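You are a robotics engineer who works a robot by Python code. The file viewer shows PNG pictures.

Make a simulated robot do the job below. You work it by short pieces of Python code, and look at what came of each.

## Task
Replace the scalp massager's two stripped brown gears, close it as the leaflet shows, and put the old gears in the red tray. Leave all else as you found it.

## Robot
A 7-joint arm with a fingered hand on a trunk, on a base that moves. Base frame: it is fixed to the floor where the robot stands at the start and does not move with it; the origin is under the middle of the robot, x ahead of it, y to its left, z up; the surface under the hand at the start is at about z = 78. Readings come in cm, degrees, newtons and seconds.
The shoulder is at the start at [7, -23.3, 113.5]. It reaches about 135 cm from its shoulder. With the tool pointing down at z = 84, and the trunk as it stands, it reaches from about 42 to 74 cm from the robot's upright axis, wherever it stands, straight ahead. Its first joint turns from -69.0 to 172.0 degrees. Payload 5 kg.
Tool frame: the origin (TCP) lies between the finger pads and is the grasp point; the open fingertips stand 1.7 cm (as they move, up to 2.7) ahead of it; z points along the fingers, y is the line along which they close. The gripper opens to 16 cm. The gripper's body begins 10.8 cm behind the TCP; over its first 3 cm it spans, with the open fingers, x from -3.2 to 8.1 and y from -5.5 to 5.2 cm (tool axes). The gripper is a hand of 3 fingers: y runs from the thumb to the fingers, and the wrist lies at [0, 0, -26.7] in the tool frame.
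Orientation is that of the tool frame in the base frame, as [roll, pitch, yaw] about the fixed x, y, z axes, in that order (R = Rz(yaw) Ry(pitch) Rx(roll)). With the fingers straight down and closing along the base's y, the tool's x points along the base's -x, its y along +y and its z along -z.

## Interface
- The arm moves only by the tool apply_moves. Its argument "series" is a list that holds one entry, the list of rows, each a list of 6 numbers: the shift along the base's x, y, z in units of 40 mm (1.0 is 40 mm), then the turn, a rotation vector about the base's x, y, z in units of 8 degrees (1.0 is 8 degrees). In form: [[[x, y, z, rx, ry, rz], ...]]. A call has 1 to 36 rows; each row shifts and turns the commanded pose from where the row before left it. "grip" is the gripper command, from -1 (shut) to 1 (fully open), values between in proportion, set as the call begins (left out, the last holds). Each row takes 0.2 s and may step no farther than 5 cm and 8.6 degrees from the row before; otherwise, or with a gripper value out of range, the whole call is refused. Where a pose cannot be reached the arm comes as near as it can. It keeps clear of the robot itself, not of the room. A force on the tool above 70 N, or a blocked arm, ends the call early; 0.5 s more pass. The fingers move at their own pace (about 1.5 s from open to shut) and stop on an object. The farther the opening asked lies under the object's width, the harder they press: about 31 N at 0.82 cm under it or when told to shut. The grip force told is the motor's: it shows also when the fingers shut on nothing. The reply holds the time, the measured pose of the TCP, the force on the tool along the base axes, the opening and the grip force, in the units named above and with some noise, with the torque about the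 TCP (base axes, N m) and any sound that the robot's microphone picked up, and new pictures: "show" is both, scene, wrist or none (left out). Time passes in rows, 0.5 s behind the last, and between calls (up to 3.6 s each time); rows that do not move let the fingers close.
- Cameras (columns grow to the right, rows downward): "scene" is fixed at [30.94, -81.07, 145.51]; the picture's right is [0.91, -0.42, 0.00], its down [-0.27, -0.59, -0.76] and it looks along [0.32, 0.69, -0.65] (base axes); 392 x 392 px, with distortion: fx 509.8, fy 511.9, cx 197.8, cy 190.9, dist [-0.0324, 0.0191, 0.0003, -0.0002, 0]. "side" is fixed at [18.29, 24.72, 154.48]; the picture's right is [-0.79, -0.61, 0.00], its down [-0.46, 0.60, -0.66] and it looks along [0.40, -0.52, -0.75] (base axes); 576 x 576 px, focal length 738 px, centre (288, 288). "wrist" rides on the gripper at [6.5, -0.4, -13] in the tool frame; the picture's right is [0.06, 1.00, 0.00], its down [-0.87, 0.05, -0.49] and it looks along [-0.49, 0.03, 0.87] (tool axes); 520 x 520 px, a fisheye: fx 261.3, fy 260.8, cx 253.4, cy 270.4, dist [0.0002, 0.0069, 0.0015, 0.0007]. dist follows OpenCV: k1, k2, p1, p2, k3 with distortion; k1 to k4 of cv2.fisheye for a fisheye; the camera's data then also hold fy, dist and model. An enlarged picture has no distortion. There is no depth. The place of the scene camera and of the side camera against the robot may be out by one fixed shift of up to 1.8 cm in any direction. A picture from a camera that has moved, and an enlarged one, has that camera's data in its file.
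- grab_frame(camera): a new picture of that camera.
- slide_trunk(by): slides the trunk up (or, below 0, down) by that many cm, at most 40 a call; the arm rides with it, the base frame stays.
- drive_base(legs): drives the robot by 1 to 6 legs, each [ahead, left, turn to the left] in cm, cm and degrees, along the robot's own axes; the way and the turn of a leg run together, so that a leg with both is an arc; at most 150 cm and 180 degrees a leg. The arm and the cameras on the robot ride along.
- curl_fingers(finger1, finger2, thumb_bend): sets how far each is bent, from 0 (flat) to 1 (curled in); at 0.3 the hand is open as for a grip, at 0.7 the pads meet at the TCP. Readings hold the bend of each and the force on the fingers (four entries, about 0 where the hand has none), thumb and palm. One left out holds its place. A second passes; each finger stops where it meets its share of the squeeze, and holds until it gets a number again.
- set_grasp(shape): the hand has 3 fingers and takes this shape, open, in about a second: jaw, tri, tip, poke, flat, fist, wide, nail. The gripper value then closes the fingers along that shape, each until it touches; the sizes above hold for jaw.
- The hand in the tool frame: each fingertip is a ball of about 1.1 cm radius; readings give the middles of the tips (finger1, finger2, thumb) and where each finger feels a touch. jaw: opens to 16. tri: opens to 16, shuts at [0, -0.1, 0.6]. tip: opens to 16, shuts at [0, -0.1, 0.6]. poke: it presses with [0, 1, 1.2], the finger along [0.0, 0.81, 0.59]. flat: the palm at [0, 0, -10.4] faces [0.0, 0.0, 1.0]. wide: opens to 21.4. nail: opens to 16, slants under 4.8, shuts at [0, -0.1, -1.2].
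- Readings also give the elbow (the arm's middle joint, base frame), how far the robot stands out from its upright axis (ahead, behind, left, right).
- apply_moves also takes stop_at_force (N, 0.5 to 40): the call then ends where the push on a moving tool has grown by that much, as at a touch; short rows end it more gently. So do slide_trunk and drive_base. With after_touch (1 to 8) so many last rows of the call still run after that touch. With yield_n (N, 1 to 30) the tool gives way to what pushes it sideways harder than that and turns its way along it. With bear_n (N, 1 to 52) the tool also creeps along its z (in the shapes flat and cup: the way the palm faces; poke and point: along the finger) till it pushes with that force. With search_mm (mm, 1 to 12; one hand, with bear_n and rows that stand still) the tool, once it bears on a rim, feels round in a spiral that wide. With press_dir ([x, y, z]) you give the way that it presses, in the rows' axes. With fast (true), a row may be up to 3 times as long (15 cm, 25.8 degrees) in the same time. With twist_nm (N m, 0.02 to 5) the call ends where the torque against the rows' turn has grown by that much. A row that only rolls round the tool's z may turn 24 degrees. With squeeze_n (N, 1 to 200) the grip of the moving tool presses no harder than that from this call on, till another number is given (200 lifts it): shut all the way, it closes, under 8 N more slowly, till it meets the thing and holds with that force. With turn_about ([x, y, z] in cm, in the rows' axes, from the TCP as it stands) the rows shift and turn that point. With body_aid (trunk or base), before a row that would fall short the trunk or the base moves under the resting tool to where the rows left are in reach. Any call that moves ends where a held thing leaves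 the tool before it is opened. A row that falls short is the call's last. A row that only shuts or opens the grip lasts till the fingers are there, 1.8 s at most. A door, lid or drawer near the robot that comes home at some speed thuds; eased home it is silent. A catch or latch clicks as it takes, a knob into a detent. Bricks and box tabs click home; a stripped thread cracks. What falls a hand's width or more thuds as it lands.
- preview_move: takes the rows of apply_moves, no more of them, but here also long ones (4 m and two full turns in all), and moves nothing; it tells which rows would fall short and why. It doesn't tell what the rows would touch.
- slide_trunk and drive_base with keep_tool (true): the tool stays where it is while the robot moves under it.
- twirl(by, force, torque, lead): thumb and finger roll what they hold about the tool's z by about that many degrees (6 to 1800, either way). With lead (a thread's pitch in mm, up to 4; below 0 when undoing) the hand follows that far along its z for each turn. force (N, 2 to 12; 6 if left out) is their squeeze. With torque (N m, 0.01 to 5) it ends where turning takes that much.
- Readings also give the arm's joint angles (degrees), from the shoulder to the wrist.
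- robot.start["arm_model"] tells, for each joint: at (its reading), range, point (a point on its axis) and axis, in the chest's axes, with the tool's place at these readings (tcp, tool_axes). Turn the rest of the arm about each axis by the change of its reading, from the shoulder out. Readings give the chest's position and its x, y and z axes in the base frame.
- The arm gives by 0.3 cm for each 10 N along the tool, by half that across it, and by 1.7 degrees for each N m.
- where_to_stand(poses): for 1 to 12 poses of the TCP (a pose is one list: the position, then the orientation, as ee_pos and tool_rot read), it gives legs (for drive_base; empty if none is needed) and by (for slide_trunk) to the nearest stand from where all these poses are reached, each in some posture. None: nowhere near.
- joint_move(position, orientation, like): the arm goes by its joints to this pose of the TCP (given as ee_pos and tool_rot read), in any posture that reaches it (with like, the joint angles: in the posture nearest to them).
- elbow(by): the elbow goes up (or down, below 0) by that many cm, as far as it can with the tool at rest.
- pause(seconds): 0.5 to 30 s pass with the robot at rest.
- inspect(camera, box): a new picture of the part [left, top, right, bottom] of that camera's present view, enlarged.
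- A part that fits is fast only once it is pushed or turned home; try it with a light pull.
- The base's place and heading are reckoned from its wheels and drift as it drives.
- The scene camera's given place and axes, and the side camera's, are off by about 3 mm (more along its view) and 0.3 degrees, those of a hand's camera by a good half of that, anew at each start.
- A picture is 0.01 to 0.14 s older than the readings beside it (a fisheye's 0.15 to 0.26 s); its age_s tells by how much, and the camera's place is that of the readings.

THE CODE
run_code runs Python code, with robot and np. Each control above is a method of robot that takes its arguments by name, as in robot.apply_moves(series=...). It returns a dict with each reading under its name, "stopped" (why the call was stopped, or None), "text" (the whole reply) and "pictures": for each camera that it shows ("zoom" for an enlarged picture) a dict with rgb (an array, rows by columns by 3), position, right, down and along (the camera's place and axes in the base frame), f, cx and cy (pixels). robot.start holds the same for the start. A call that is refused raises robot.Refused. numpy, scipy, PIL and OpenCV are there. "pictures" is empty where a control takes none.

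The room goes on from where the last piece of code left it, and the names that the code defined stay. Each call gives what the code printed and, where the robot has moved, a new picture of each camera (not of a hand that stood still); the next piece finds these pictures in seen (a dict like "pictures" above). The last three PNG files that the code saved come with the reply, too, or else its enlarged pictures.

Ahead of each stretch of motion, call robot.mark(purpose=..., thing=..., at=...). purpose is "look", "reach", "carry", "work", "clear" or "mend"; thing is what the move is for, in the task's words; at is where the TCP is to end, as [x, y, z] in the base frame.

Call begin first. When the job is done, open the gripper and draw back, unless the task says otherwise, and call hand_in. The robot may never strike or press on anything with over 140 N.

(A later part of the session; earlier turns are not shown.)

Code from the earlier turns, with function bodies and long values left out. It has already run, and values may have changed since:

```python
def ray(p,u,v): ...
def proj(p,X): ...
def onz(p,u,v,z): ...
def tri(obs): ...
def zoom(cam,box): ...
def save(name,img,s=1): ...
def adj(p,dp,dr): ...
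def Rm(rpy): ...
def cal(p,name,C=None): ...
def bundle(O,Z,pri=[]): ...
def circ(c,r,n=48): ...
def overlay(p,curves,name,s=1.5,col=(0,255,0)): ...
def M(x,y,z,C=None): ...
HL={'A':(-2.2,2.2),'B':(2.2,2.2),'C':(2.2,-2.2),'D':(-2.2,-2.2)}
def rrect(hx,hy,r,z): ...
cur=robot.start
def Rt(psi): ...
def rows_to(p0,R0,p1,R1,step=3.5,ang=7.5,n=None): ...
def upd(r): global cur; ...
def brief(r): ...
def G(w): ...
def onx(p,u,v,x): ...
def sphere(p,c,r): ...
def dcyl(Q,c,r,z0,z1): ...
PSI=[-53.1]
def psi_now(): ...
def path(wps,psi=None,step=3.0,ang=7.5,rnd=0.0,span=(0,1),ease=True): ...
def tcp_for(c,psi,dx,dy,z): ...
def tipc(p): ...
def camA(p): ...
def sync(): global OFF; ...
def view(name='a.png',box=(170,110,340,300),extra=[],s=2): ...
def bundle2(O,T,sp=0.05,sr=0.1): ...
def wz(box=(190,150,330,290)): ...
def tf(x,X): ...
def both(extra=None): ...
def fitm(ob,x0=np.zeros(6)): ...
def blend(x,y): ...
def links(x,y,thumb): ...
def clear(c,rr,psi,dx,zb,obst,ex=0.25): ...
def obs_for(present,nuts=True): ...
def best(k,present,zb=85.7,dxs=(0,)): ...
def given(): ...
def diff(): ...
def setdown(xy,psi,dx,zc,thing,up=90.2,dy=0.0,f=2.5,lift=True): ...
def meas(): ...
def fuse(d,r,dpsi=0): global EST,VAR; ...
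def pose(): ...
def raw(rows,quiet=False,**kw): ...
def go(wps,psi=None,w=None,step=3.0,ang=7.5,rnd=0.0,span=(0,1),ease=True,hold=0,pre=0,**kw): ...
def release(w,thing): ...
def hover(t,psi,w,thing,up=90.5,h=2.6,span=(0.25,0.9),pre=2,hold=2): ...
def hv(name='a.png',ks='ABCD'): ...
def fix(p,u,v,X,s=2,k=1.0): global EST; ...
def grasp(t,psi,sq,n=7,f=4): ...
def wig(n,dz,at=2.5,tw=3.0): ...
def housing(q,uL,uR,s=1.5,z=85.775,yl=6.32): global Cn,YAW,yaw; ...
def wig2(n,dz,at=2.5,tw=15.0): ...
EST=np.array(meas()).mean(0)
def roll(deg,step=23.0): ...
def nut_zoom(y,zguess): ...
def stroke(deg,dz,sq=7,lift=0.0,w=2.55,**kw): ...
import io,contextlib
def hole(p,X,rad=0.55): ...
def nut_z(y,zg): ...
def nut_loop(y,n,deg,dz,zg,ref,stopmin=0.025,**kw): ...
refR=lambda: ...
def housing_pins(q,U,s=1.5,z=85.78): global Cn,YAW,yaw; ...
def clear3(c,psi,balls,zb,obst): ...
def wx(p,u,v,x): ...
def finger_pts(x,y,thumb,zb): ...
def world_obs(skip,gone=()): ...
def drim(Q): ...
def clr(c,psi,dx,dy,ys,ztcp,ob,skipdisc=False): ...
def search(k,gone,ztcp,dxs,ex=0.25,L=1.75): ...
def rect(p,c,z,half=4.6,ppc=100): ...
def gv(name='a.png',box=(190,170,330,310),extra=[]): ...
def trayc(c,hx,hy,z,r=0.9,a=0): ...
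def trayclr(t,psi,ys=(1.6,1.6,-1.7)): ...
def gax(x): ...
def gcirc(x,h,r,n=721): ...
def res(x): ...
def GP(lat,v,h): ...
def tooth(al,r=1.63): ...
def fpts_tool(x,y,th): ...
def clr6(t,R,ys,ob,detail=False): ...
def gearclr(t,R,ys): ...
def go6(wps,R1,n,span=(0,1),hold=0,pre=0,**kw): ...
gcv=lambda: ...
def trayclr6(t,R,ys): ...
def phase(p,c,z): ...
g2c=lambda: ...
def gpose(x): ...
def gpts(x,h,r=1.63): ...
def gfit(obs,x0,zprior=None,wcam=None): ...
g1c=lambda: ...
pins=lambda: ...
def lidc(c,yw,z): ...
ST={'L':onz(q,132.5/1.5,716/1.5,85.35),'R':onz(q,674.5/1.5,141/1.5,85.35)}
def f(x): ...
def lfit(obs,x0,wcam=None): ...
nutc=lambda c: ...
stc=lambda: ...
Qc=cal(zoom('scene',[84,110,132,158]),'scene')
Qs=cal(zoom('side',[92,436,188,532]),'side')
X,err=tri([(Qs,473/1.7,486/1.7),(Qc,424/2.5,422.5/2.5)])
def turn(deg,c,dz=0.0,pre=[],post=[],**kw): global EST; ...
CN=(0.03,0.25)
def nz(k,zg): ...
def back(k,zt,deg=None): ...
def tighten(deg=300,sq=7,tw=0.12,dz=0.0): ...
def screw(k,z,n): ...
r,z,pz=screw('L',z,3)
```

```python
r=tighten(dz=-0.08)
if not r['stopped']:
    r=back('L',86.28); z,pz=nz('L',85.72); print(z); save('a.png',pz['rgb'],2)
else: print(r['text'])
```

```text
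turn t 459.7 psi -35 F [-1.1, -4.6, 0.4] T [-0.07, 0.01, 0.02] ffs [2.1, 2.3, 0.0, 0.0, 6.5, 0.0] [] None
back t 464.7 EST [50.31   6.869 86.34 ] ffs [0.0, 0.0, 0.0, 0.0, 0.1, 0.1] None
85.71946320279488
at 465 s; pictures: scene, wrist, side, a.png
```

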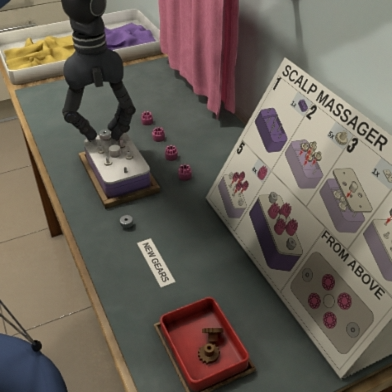

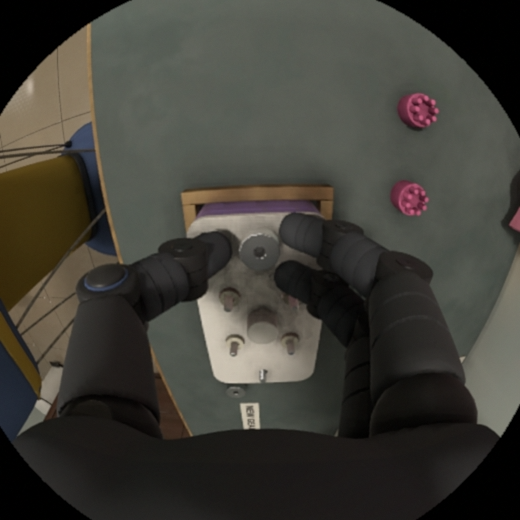

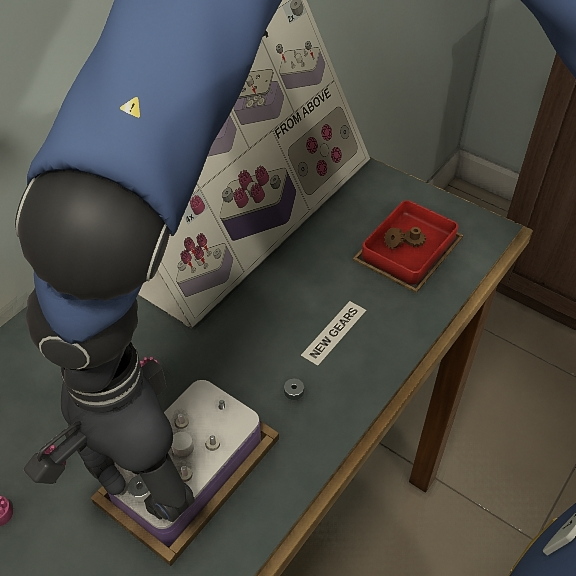

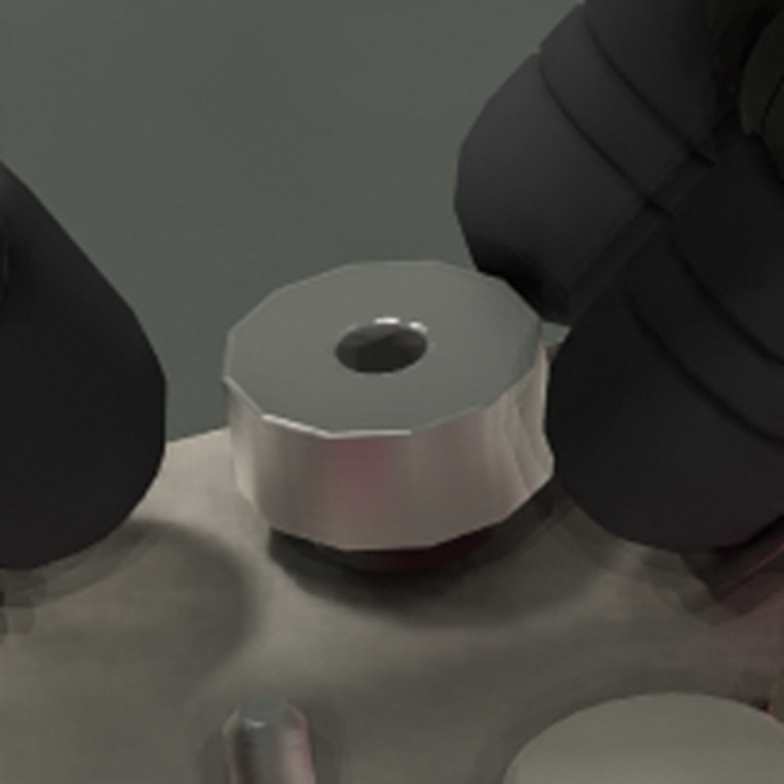

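```python
def turn(deg,c,dz=0.0,pre=[],post=[],step=23.0,**kw):
    global EST
    ps0=psi_now(); o=Rt(ps0).apply([c[0],c[1],0]); rows=pre+roll(deg,step)+post
    r=upd(robot.apply_moves(series=[[[float(x) for x in a] for a in rows]],turn_about=[float(x) for x in o],**kw))
    if r['stopped']:
        a=cur['tool_rot'][2]-180; c_=[a+360*k for k in(-1,0,1,2)]; lo,hi=sorted((ps0,ps0+deg)); ps1=min(c_,key=lambda v:max(lo-v,v-hi,0))
    else: ps1=ps0+deg
    PSI[0]=ps1; d=np.array(rows,float)[:,:3].sum(0)*4+o-Rt(ps1).apply([c[0],c[1],0])
    fuse(d,dict(r,stopped=None),abs(ps1-ps0)); brief(r); print('   psi',round(ps1,1),'EST',EST); return r
pw0=wz((220,205,300,285))
r=turn(-290,CN,pre=[[-0.05/4,0,0,0,0,0]]+[[0]*6]*4,step=10,grip=-1,squeeze_n=11,twist_nm=0.14)
pw=wz((220,205,300,285)); save('a.png',np.clip(np.hstack([pw0['rgb'],pw['rgb']])*1.6,0,255),1.3)
```

```text
t 469.0 pos [50.53, 7.16, 86.33] rot [-179.7, 0.4, 3.8] F [0.2, 1.8, 1.0] T [0.04, 0.01, 0.11] w 1.09 ff 11.2 stop stopped in row 14: the torque grew by the amount asked; the commanded pose is now the measured one
   tips [[1.51, 1.49, 0.64], [-1.5, 1.65, 0.7], [0.01, -1.7, 0.5]] ffs [8.5, 5.7, 0.0, 0.0, 11.3, 0.0] J [123.6, 11.0, -112.8, 128.6, -57.1, 16.5, -68.0]
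   >> touch: [[0.93, 1.11, 0.56], [-1.06, 1.0, 0.68], [0.17, -0.77, 0.68]]
   >> joints allow a turn about the tool's z of: [240.0, -100.0]
   >> stopped in row 14: the torque grew by the amount asked; the commanded pose is now the measured one
   psi 183.8 EST [50.497  7.063 86.329]
at 469 s; pictures: scene, wrist, side, a.png
```

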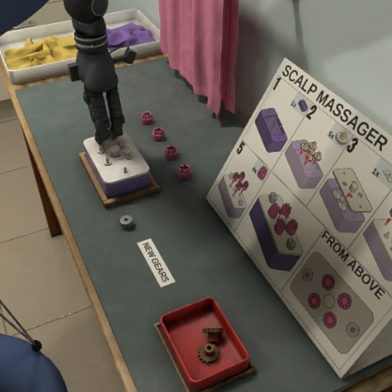

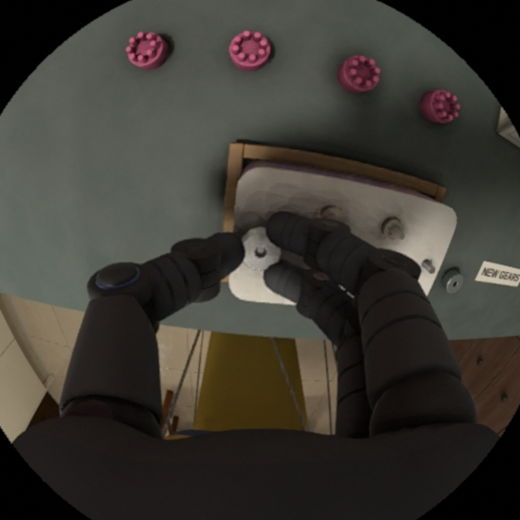

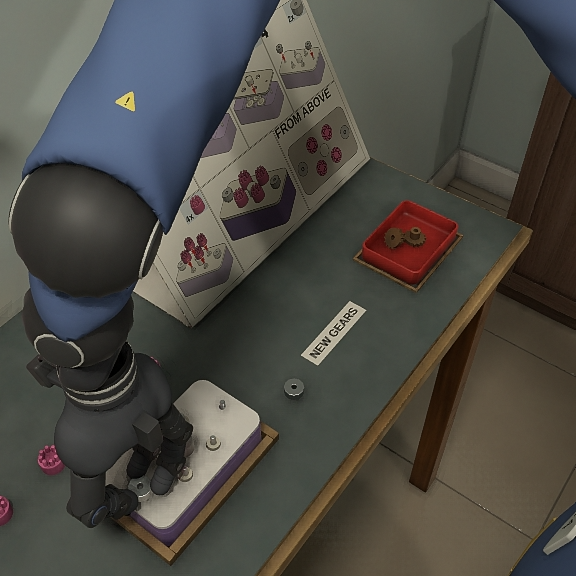

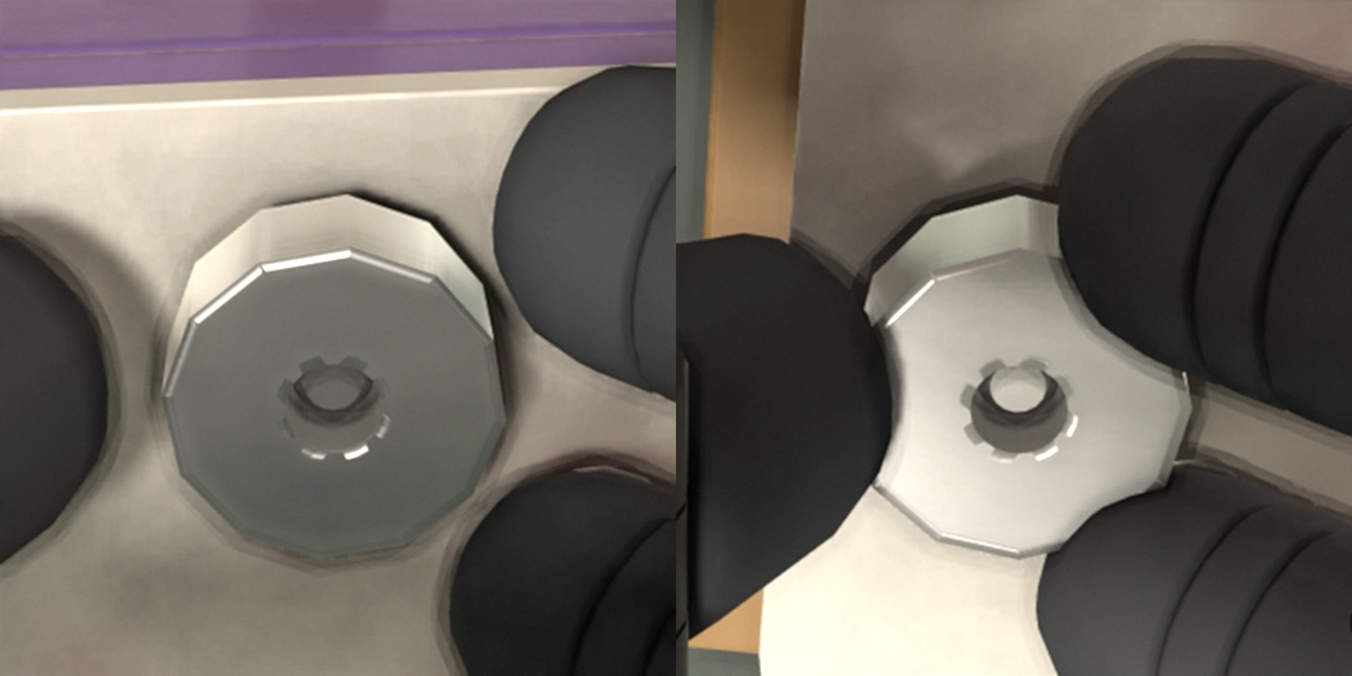

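```python
a=robot.grab_frame(camera='side')['pictures']['side']; save(a['rgb'],'a.png') if False else None
from PIL import Image
Image.fromarray(a['rgb']).resize((1152,1152),Image.LANCZOS).save('a.png')
b=robot.grab_frame(camera='scene')['pictures']['scene']
Image.fromarray(b['rgb']).resize((1176,1176),Image.LANCZOS).save('b.png')
```

```text
at 469 s; pictures: a.png, b.png
```

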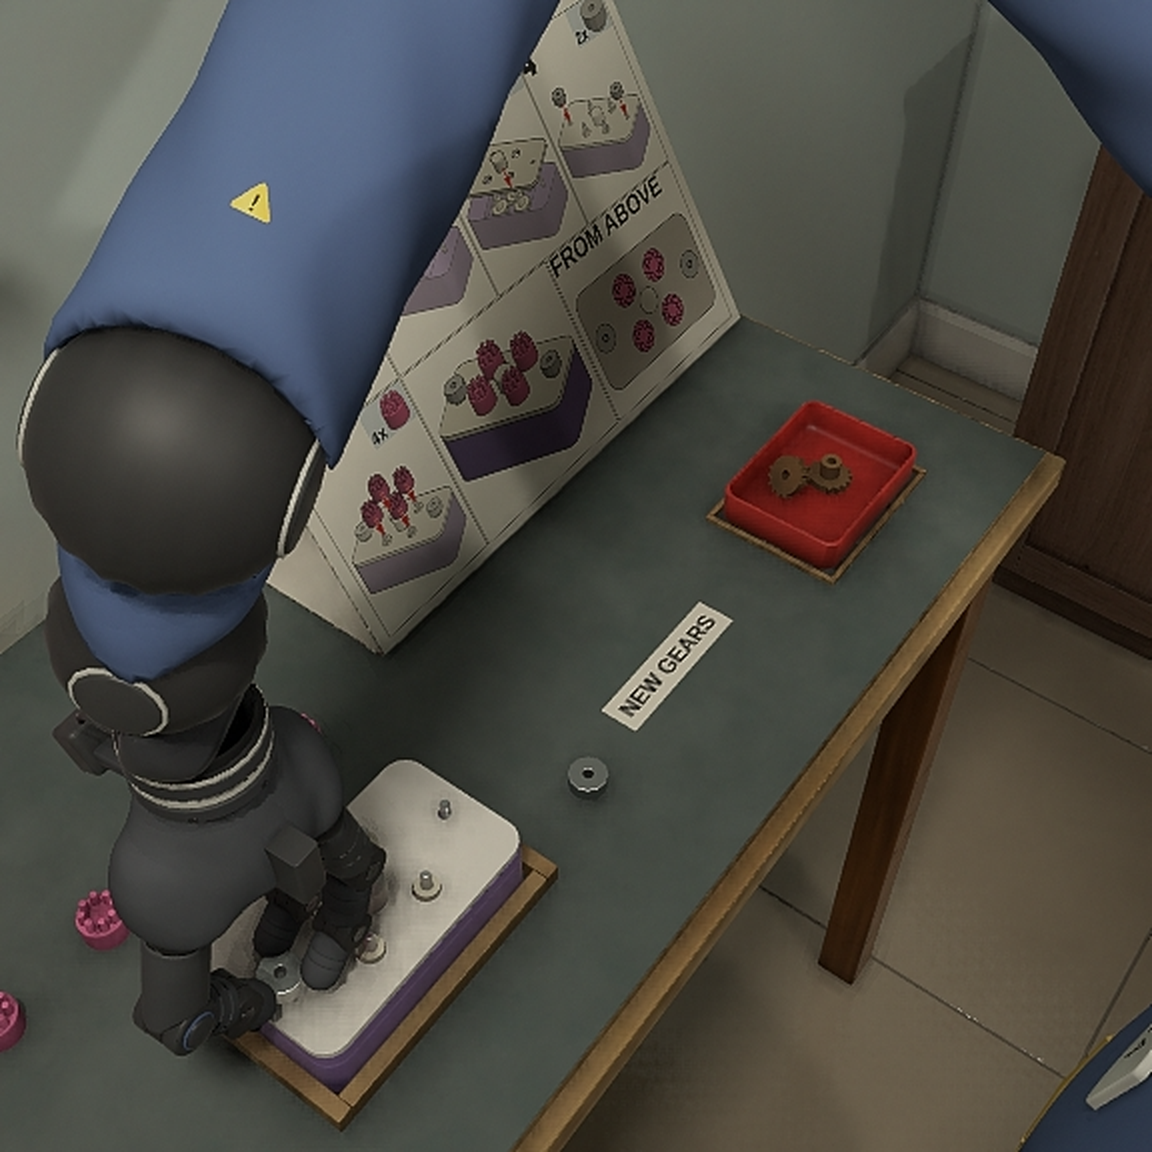

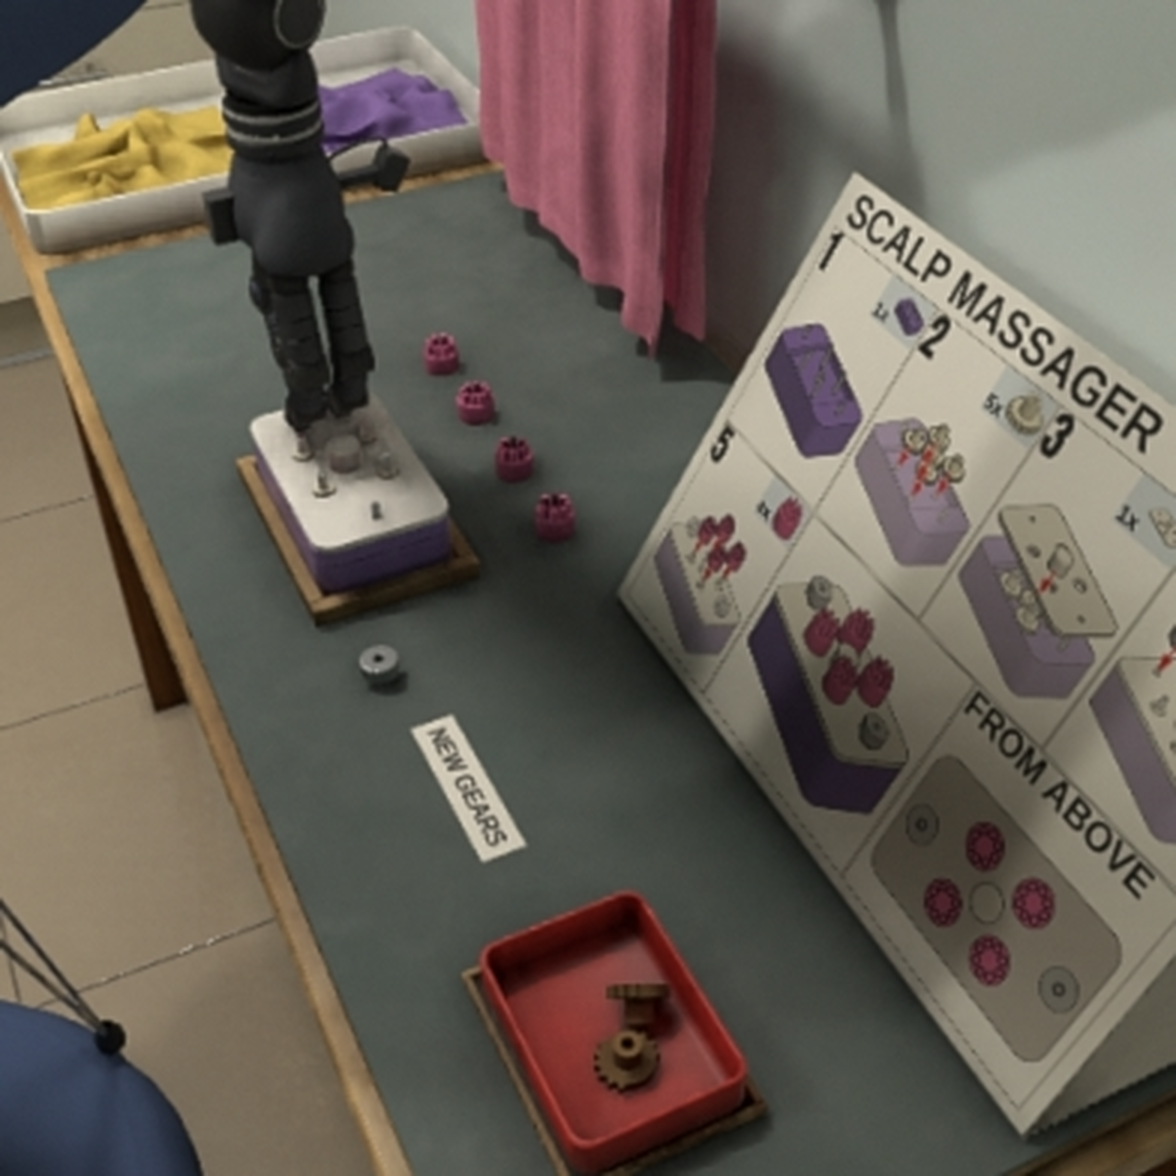

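```python
q=cal(zoom('side',[264,360,324,420]),'side'); 
N=np.array([47.5,-14.6,80.77])
overlay(q,[circ(N,1.2),circ(N,0.3)],'a.png',1.5)
q2=cal(zoom('scene',[106,202,146,242]),'scene'); overlay(q2,[circ(N,1.2),circ(N,0.3)],'b.png',1.5)
print(proj(q,N)*1.5,proj(q2,N)*1.5, q['rgb'].shape,q2['rgb'].shape)
```

```text
[[431.478 374.023]] [[303.052 249.198]] (576, 576, 3) (392, 392, 3)
at 469 s; pictures: a.png, b.png
```

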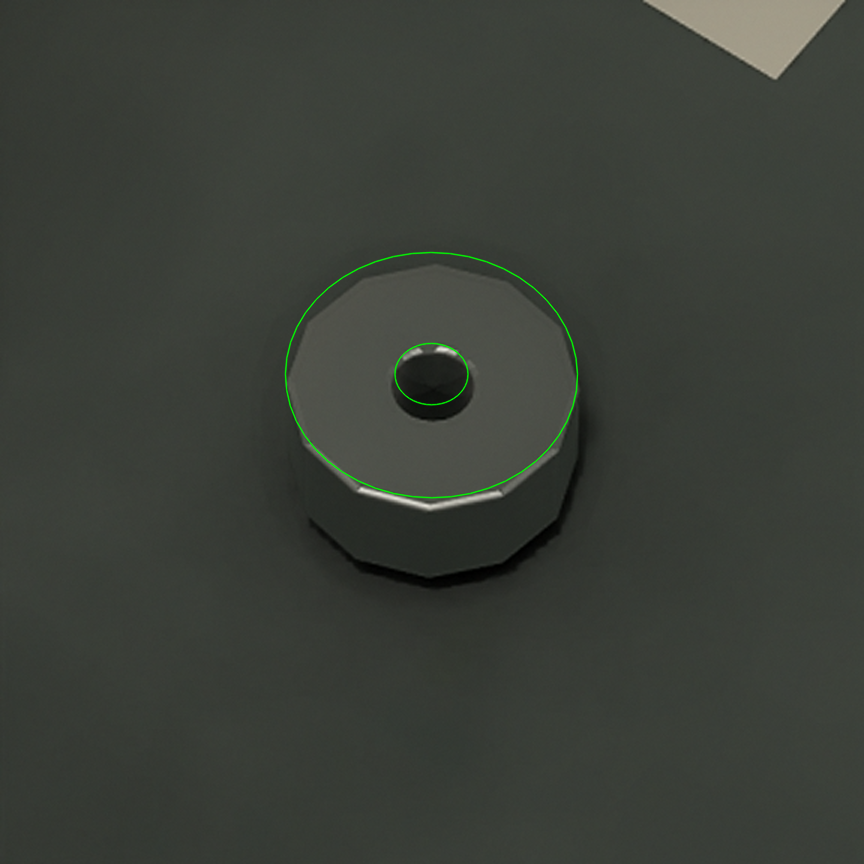

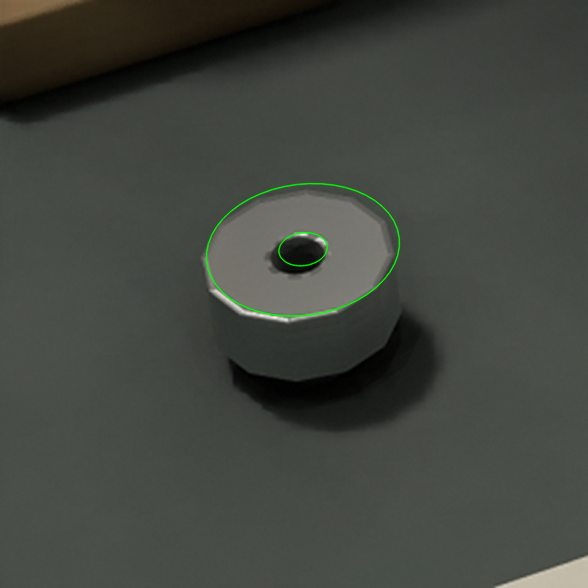

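```python
X,e=tri([(q,433/1.5,386/1.5),(q2,298/1.5,256/1.5)]); print(X,e)
NR=np.array([X[0],X[1],80.77])
robot.mark(purpose='clear',thing='left thumb nut',at=[float(EST[0]),float(EST[1]),88.6])
r=go([EST+[0,0,2.3]],PSI[0],w=2.6,step=1.2,pre=4,squeeze_n=200)
print(r['stopped'],r['finger forces'])
if not r['stopped']:
    t=tcp_for(NR,265,0.03,0.25,81.2); print(t)
    robot.mark(purpose='reach',thing='right thumb nut',at=[float(x) for x in t])
    r=go([[EST[0],EST[1],90.2],[t[0],t[1],89.6],t+[0,0,2.1]],265,step=2.6,ang=8.2,rnd=2.0,span=(0.08,0.85),hold=2)
    p=view('a.png',extra=nutc(NR)); print(proj(p,NR)*2)
```

```text
[ 47.443 -14.569  80.665] [0.013, 0.013]
t 471.6 pos [50.48, 7.17, 88.62] rot [-179.8, 0.0, 3.7] F [0.1, 0.4, 0.4] T [0.01, -0.03, -0.01] w 2.58 ff 0.0 stop None
   tips [[1.45, 2.36, 0.53], [-1.4, 2.4, 0.68], [-0.03, -2.52, 0.52]] ffs [0.1, 0.0, 0.1, 0.0, 0.0, 0.0] J [125.3, 11.5, -111.3, 128.6, -58.0, 18.7, -67.7]
   >> joints allow a turn about the tool's z of: [240.0, -100.0]
   pred [50.497  7.063 88.629] read-pred [-0.017  0.107 -0.009] cam-pred [-0.174 -0.057  0.02 ] EST [50.455  7.073 88.631]
None [0.1, 0.0, 0.1, 0.0, 0.0, 0.0]
[ 47.191 -14.577  81.2  ]
t 474.9 pos [47.14, -14.4, 83.17] rot [179.6, 0.0, 85.0] F [0.0, 0.2, -0.6] T [-0.01, -0.02, -0.04] w 2.58 ff 0.0 stop None
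   tips [[1.45, 2.36, 0.53], [-1.4, 2.4, 0.68], [-0.03, -2.52, 0.52]] ffs [0.0, 0.0, 0.0, 0.0, 0.0, 0.0] J [126.7, 32.9, -124.2, 144.0, -59.2, 8.0, -160.9]
   >> mean force: [0.26, 0.62, 0.0]
   >> joints allow a turn about the tool's z of: [330.0, -10.0]
   pred [ 47.191 -14.577  83.3  ] read-pred [-0.051  0.177 -0.13 ] cam-pred [ 0.058 -0.09  -0.016] EST [ 47.194 -14.542  83.242]
[[536.569 752.135]]
at 475 s; pictures: scene, wrist, side, a.png
```

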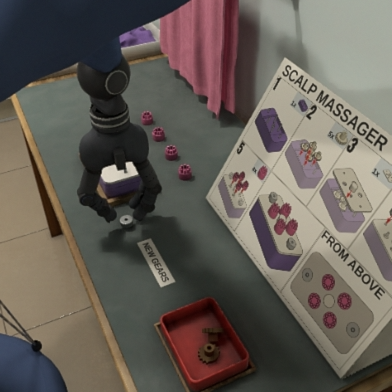

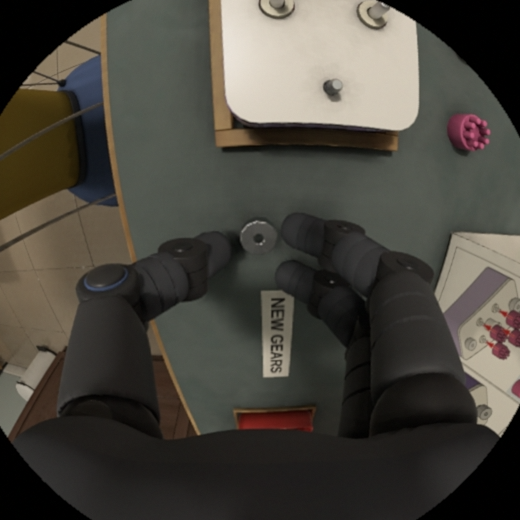

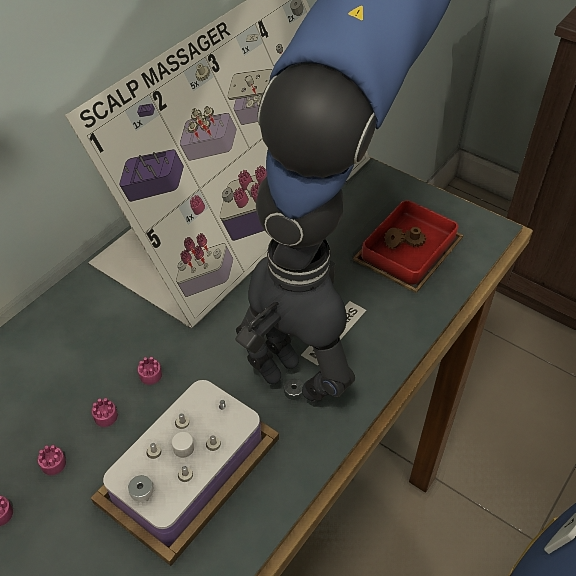

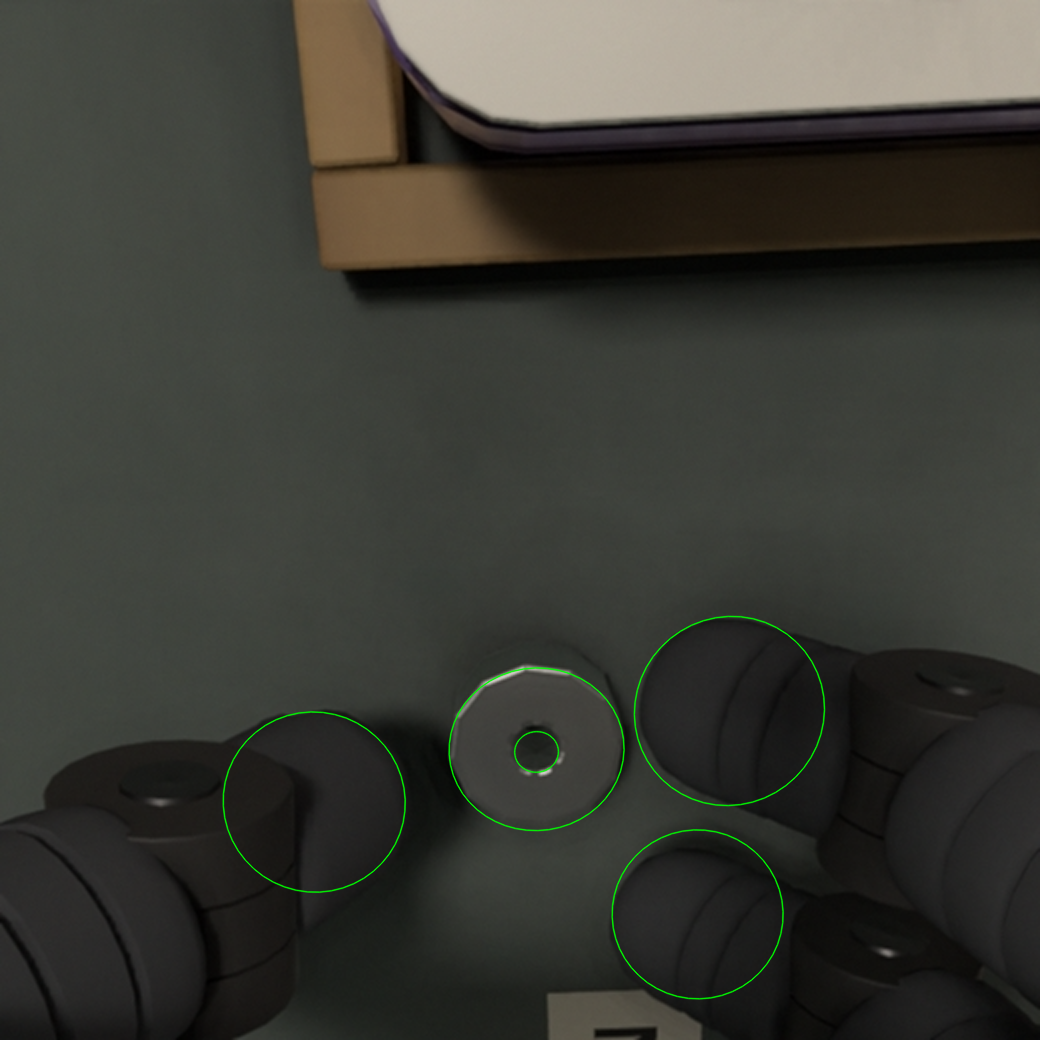

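```python
fix(p,537,750,NR)
q=cal(zoom('side',[120,380,250,510]),'side')
overlay(q,[circ(M(*HL[k],85.78),0.27) for k in HL]+[circ(M(0,-6.33,85.35),0.27),circ(M(0,6.33,85.775),1.2),circ(M(0,0,85.85),1.08)],'a.png',1.5)
save('b.png',q['rgb'],1.5)
q3=cal(zoom('scene',[72,118,168,214]),'scene'); save('c.png',q3['rgb'],2)
print({k:proj(q,M(*HL[k],85.78))[0]*1.5 for k in HL},proj(q,M(0,-6.33,85.35))*1.5)
```

```text
fix [-0.006 -0.031  0.   ]
{'A': array([421.447, 579.766]), 'B': array([211.93 , 426.048]), 'C': array([402.211, 230.863]), 'D': array([609.738, 375.573])} [[674.429 139.797]]
at 475 s; pictures: a.png, b.png, c.png
```

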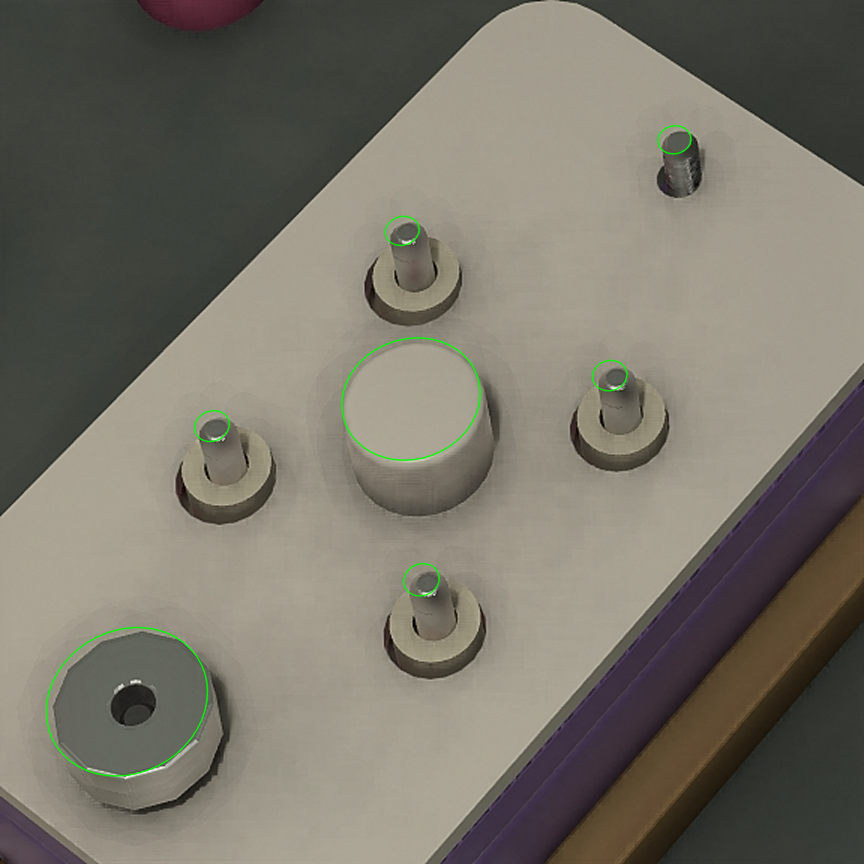

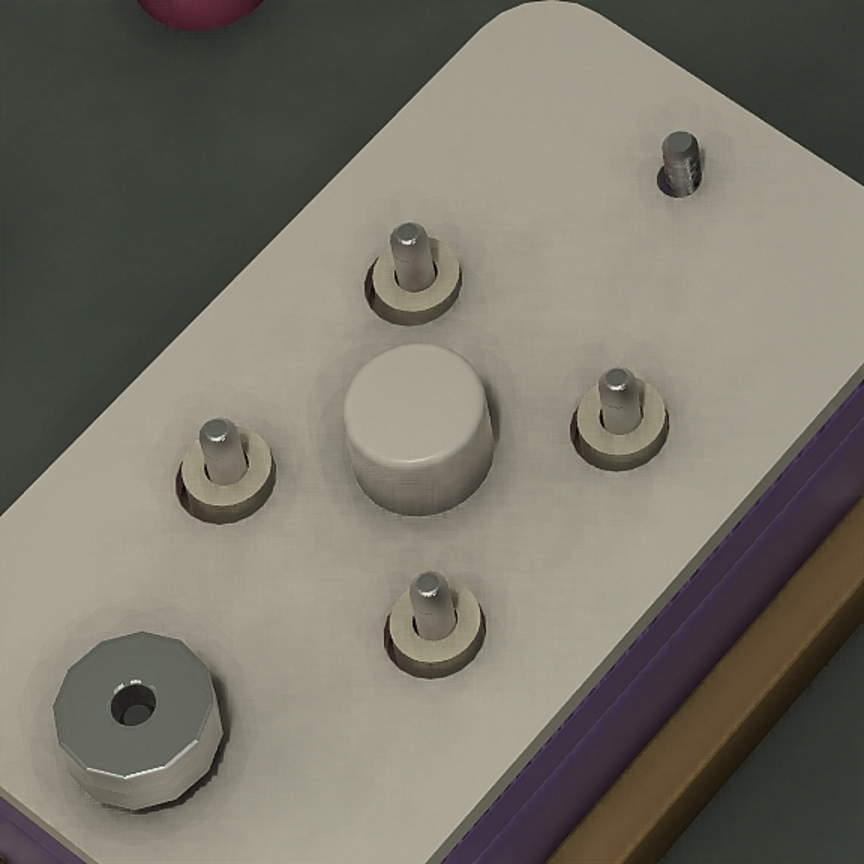

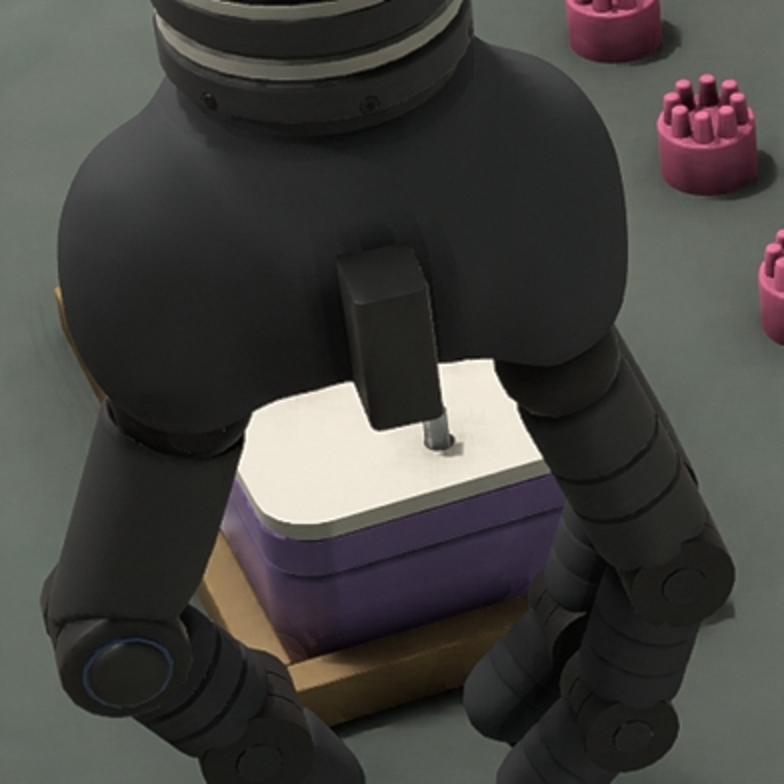

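```python
housing_pins(q,dict(A=(428.5,583),B=(216,429),C=(408,233),D=(616.5,378)))
sr=onz(q,679.5/1.5,142/1.5,85.35); print(sr,M(0,-6.33,85.35)); ST['R']=(sr+M(0,-6.33,85.35))/2
t=tcp_for(NR,265,0.03,0.25,81.2)
r=grasp(t,265,6)
if not r['stopped']:
    p=view('a.png',extra=nutc(NR))
```

```text
[50.562  0.524  0.   ] 0.8838011336935426 [ 0.013  0.001 -0.022 -0.017 -0.001  0.009  0.011  0.007 -0.003]
[50.662 -5.802 85.35 ] [50.66  -5.805 85.35 ]
t 476.2 pos [47.25, -14.51, 81.4] rot [-179.8, -0.2, 85.0] F [-0.5, -0.2, -0.9] T [0.01, 0.03, 0.04] w 2.58 ff 0.1 stop None
   tips [[1.45, 2.36, 0.53], [-1.4, 2.4, 0.68], [-0.03, -2.52, 0.52]] ffs [0.1, 0.0, 0.0, 0.0, 0.0, 0.0] J [124.4, 32.6, -125.2, 143.5, -58.6, 5.8, -161.5]
   >> joints allow a turn about the tool's z of: [330.0, -10.0]
   pred [ 47.191 -14.577  81.2  ] read-pred [0.059 0.067 0.2  ] cam-pred [-0.014  0.078  0.006] EST [ 47.197 -14.559  81.25 ]
t 478.2 pos [47.24, -14.46, 81.34] rot [-179.8, -0.2, 85.0] F [0.5, 0.8, 0.6] T [-0.01, 0.0, 0.01] w 1.19 ff 3.5 stop None
   tips [[1.48, 1.69, 0.6], [-1.42, 1.64, 0.64], [0.01, -1.74, 0.43]] ffs [1.4, 3.2, 0.0, 0.1, 4.8, 0.1] J [124.4, 32.7, -125.2, 143.5, -58.6, 5.7, -161.6]
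   >> mean force: [0.04, -0.07, 0.31]
   >> touch: [[0.93, 1.15, 0.62], [-0.91, 1.04, 0.75], [-0.02, -0.78, 0.69]]
   >> joints allow a turn about the tool's z of: [330.0, -10.0]
   pred [ 47.197 -14.559  81.25 ] read-pred [0.043 0.099 0.09 ] cam-pred [-0.029  0.01  -0.064] EST [ 47.199 -14.546  81.254]
at 478 s; pictures: scene, wrist, side, a.png
```

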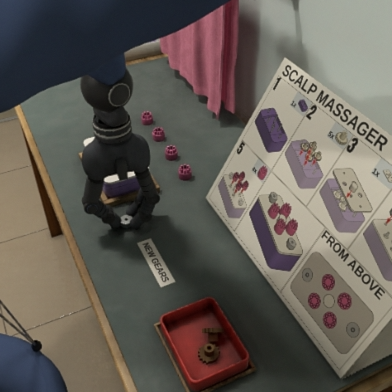

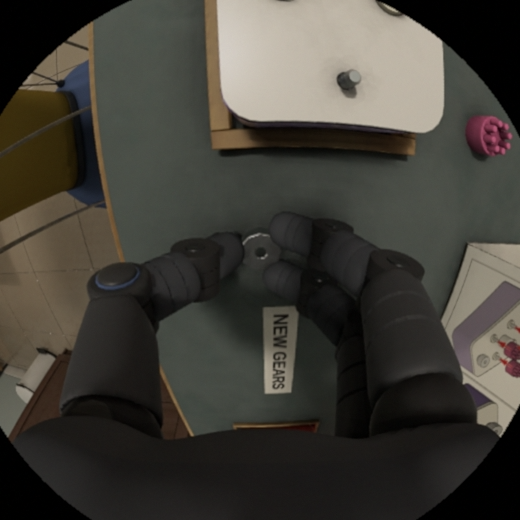

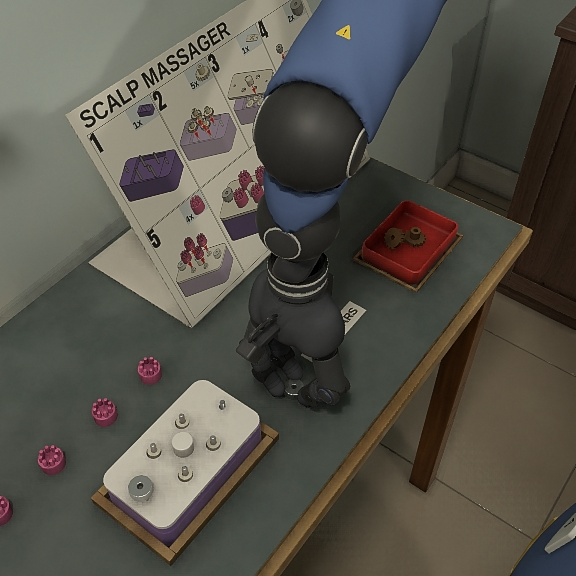

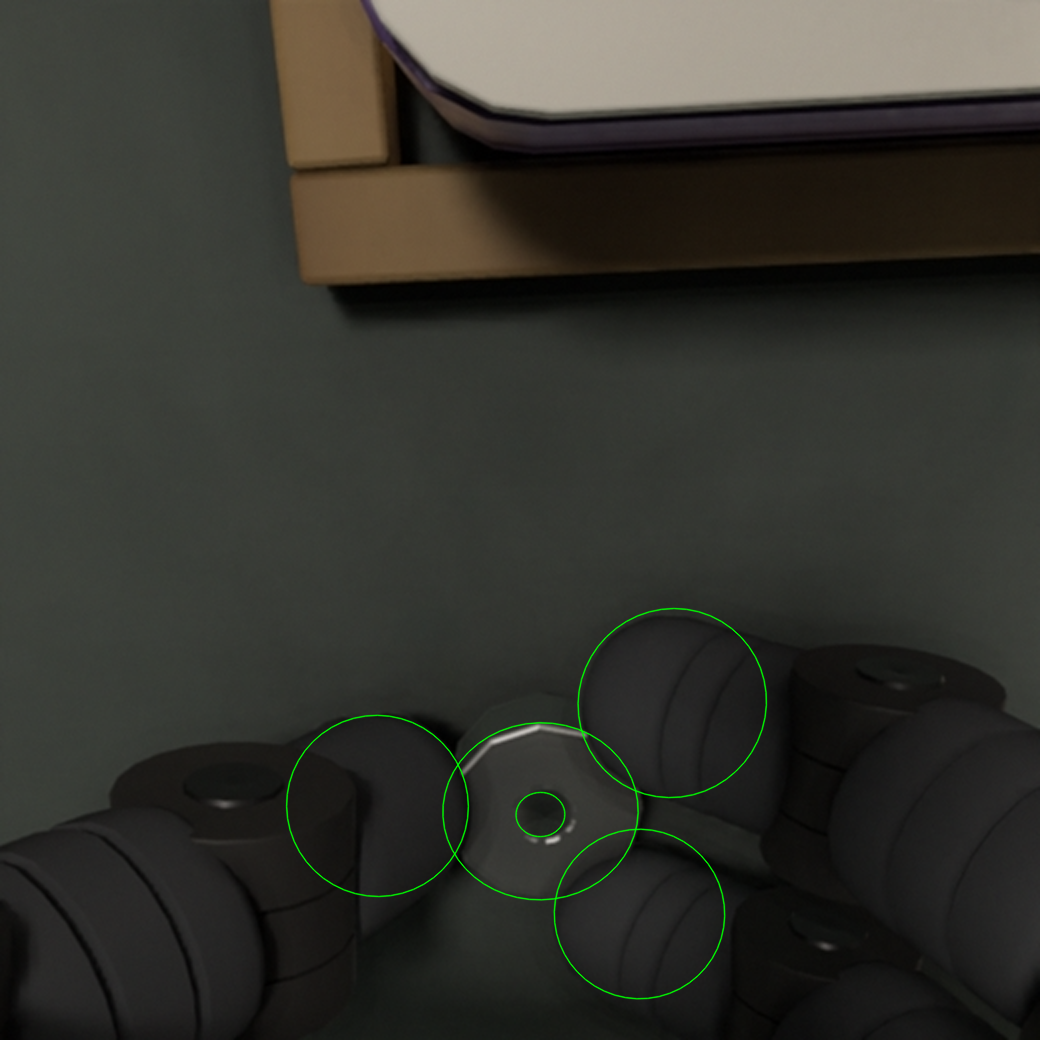

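```python
t=tcp_for(ST['R'],265,0.05,0.33,87.7)
robot.mark(purpose='carry',thing='right thumb nut',at=[float(t[0]),float(t[1]),86.8])
r=go([[EST[0],EST[1],89.2],[t[0],t[1],89.2],t],265,step=1.8,rnd=1.6,hold=2)
Nh=np.array([*ST['R'][:2],87.7-0.55])
p=view('a.png',extra=nutc(Nh))
q=cal(zoom('side',[190,365,250,425]),'side'); overlay(q,nutc(Nh),'b.png',1.5)
u,v=proj(cal(robot.grab_frame(camera='scene')['pictures']['scene'],'scene'),Nh)[0]; print(u,v)
q2=cal(zoom('scene',[u-20,v-18,u+20,v+22]),'scene'); overlay(q2,nutc(Nh),'c.png',2)
print(proj(q,Nh)*1.5,proj(q2,Nh)*2)
```

```text
t 481.1 pos [50.25, -5.82, 87.65] rot [179.9, -0.1, 85.0] F [0.1, 0.5, 0.7] T [-0.02, -0.02, 0.01] w 1.19 ff 4.3 stop None
   tips [[1.48, 1.69, 0.6], [-1.42, 1.64, 0.64], [0.01, -1.74, 0.43]] ffs [1.5, 3.1, 0.0, 0.0, 4.5, 0.0] J [128.4, 24.1, -118.8, 137.1, -57.5, 15.5, -156.4]
   >> mean force: [0.37, 0.07, -0.49]
   >> touch: [[0.89, 1.12, 0.64], [-0.92, 1.01, 0.65], [0.03, -0.83, 0.57]]
   >> joints allow a turn about the tool's z of: [330.0, -10.0]
   pred [50.328 -5.825 87.7  ] read-pred [-0.078  0.005 -0.05 ] cam-pred [-0.004  0.007 -0.08 ] EST [50.309 -5.822 87.668]
124.32431358305288 160.2445509290258
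[[448.16  392.543]] [[398.315 357.67 ]]
at 481 s; pictures: scene, wrist, side, a.png, b.png, c.png
```

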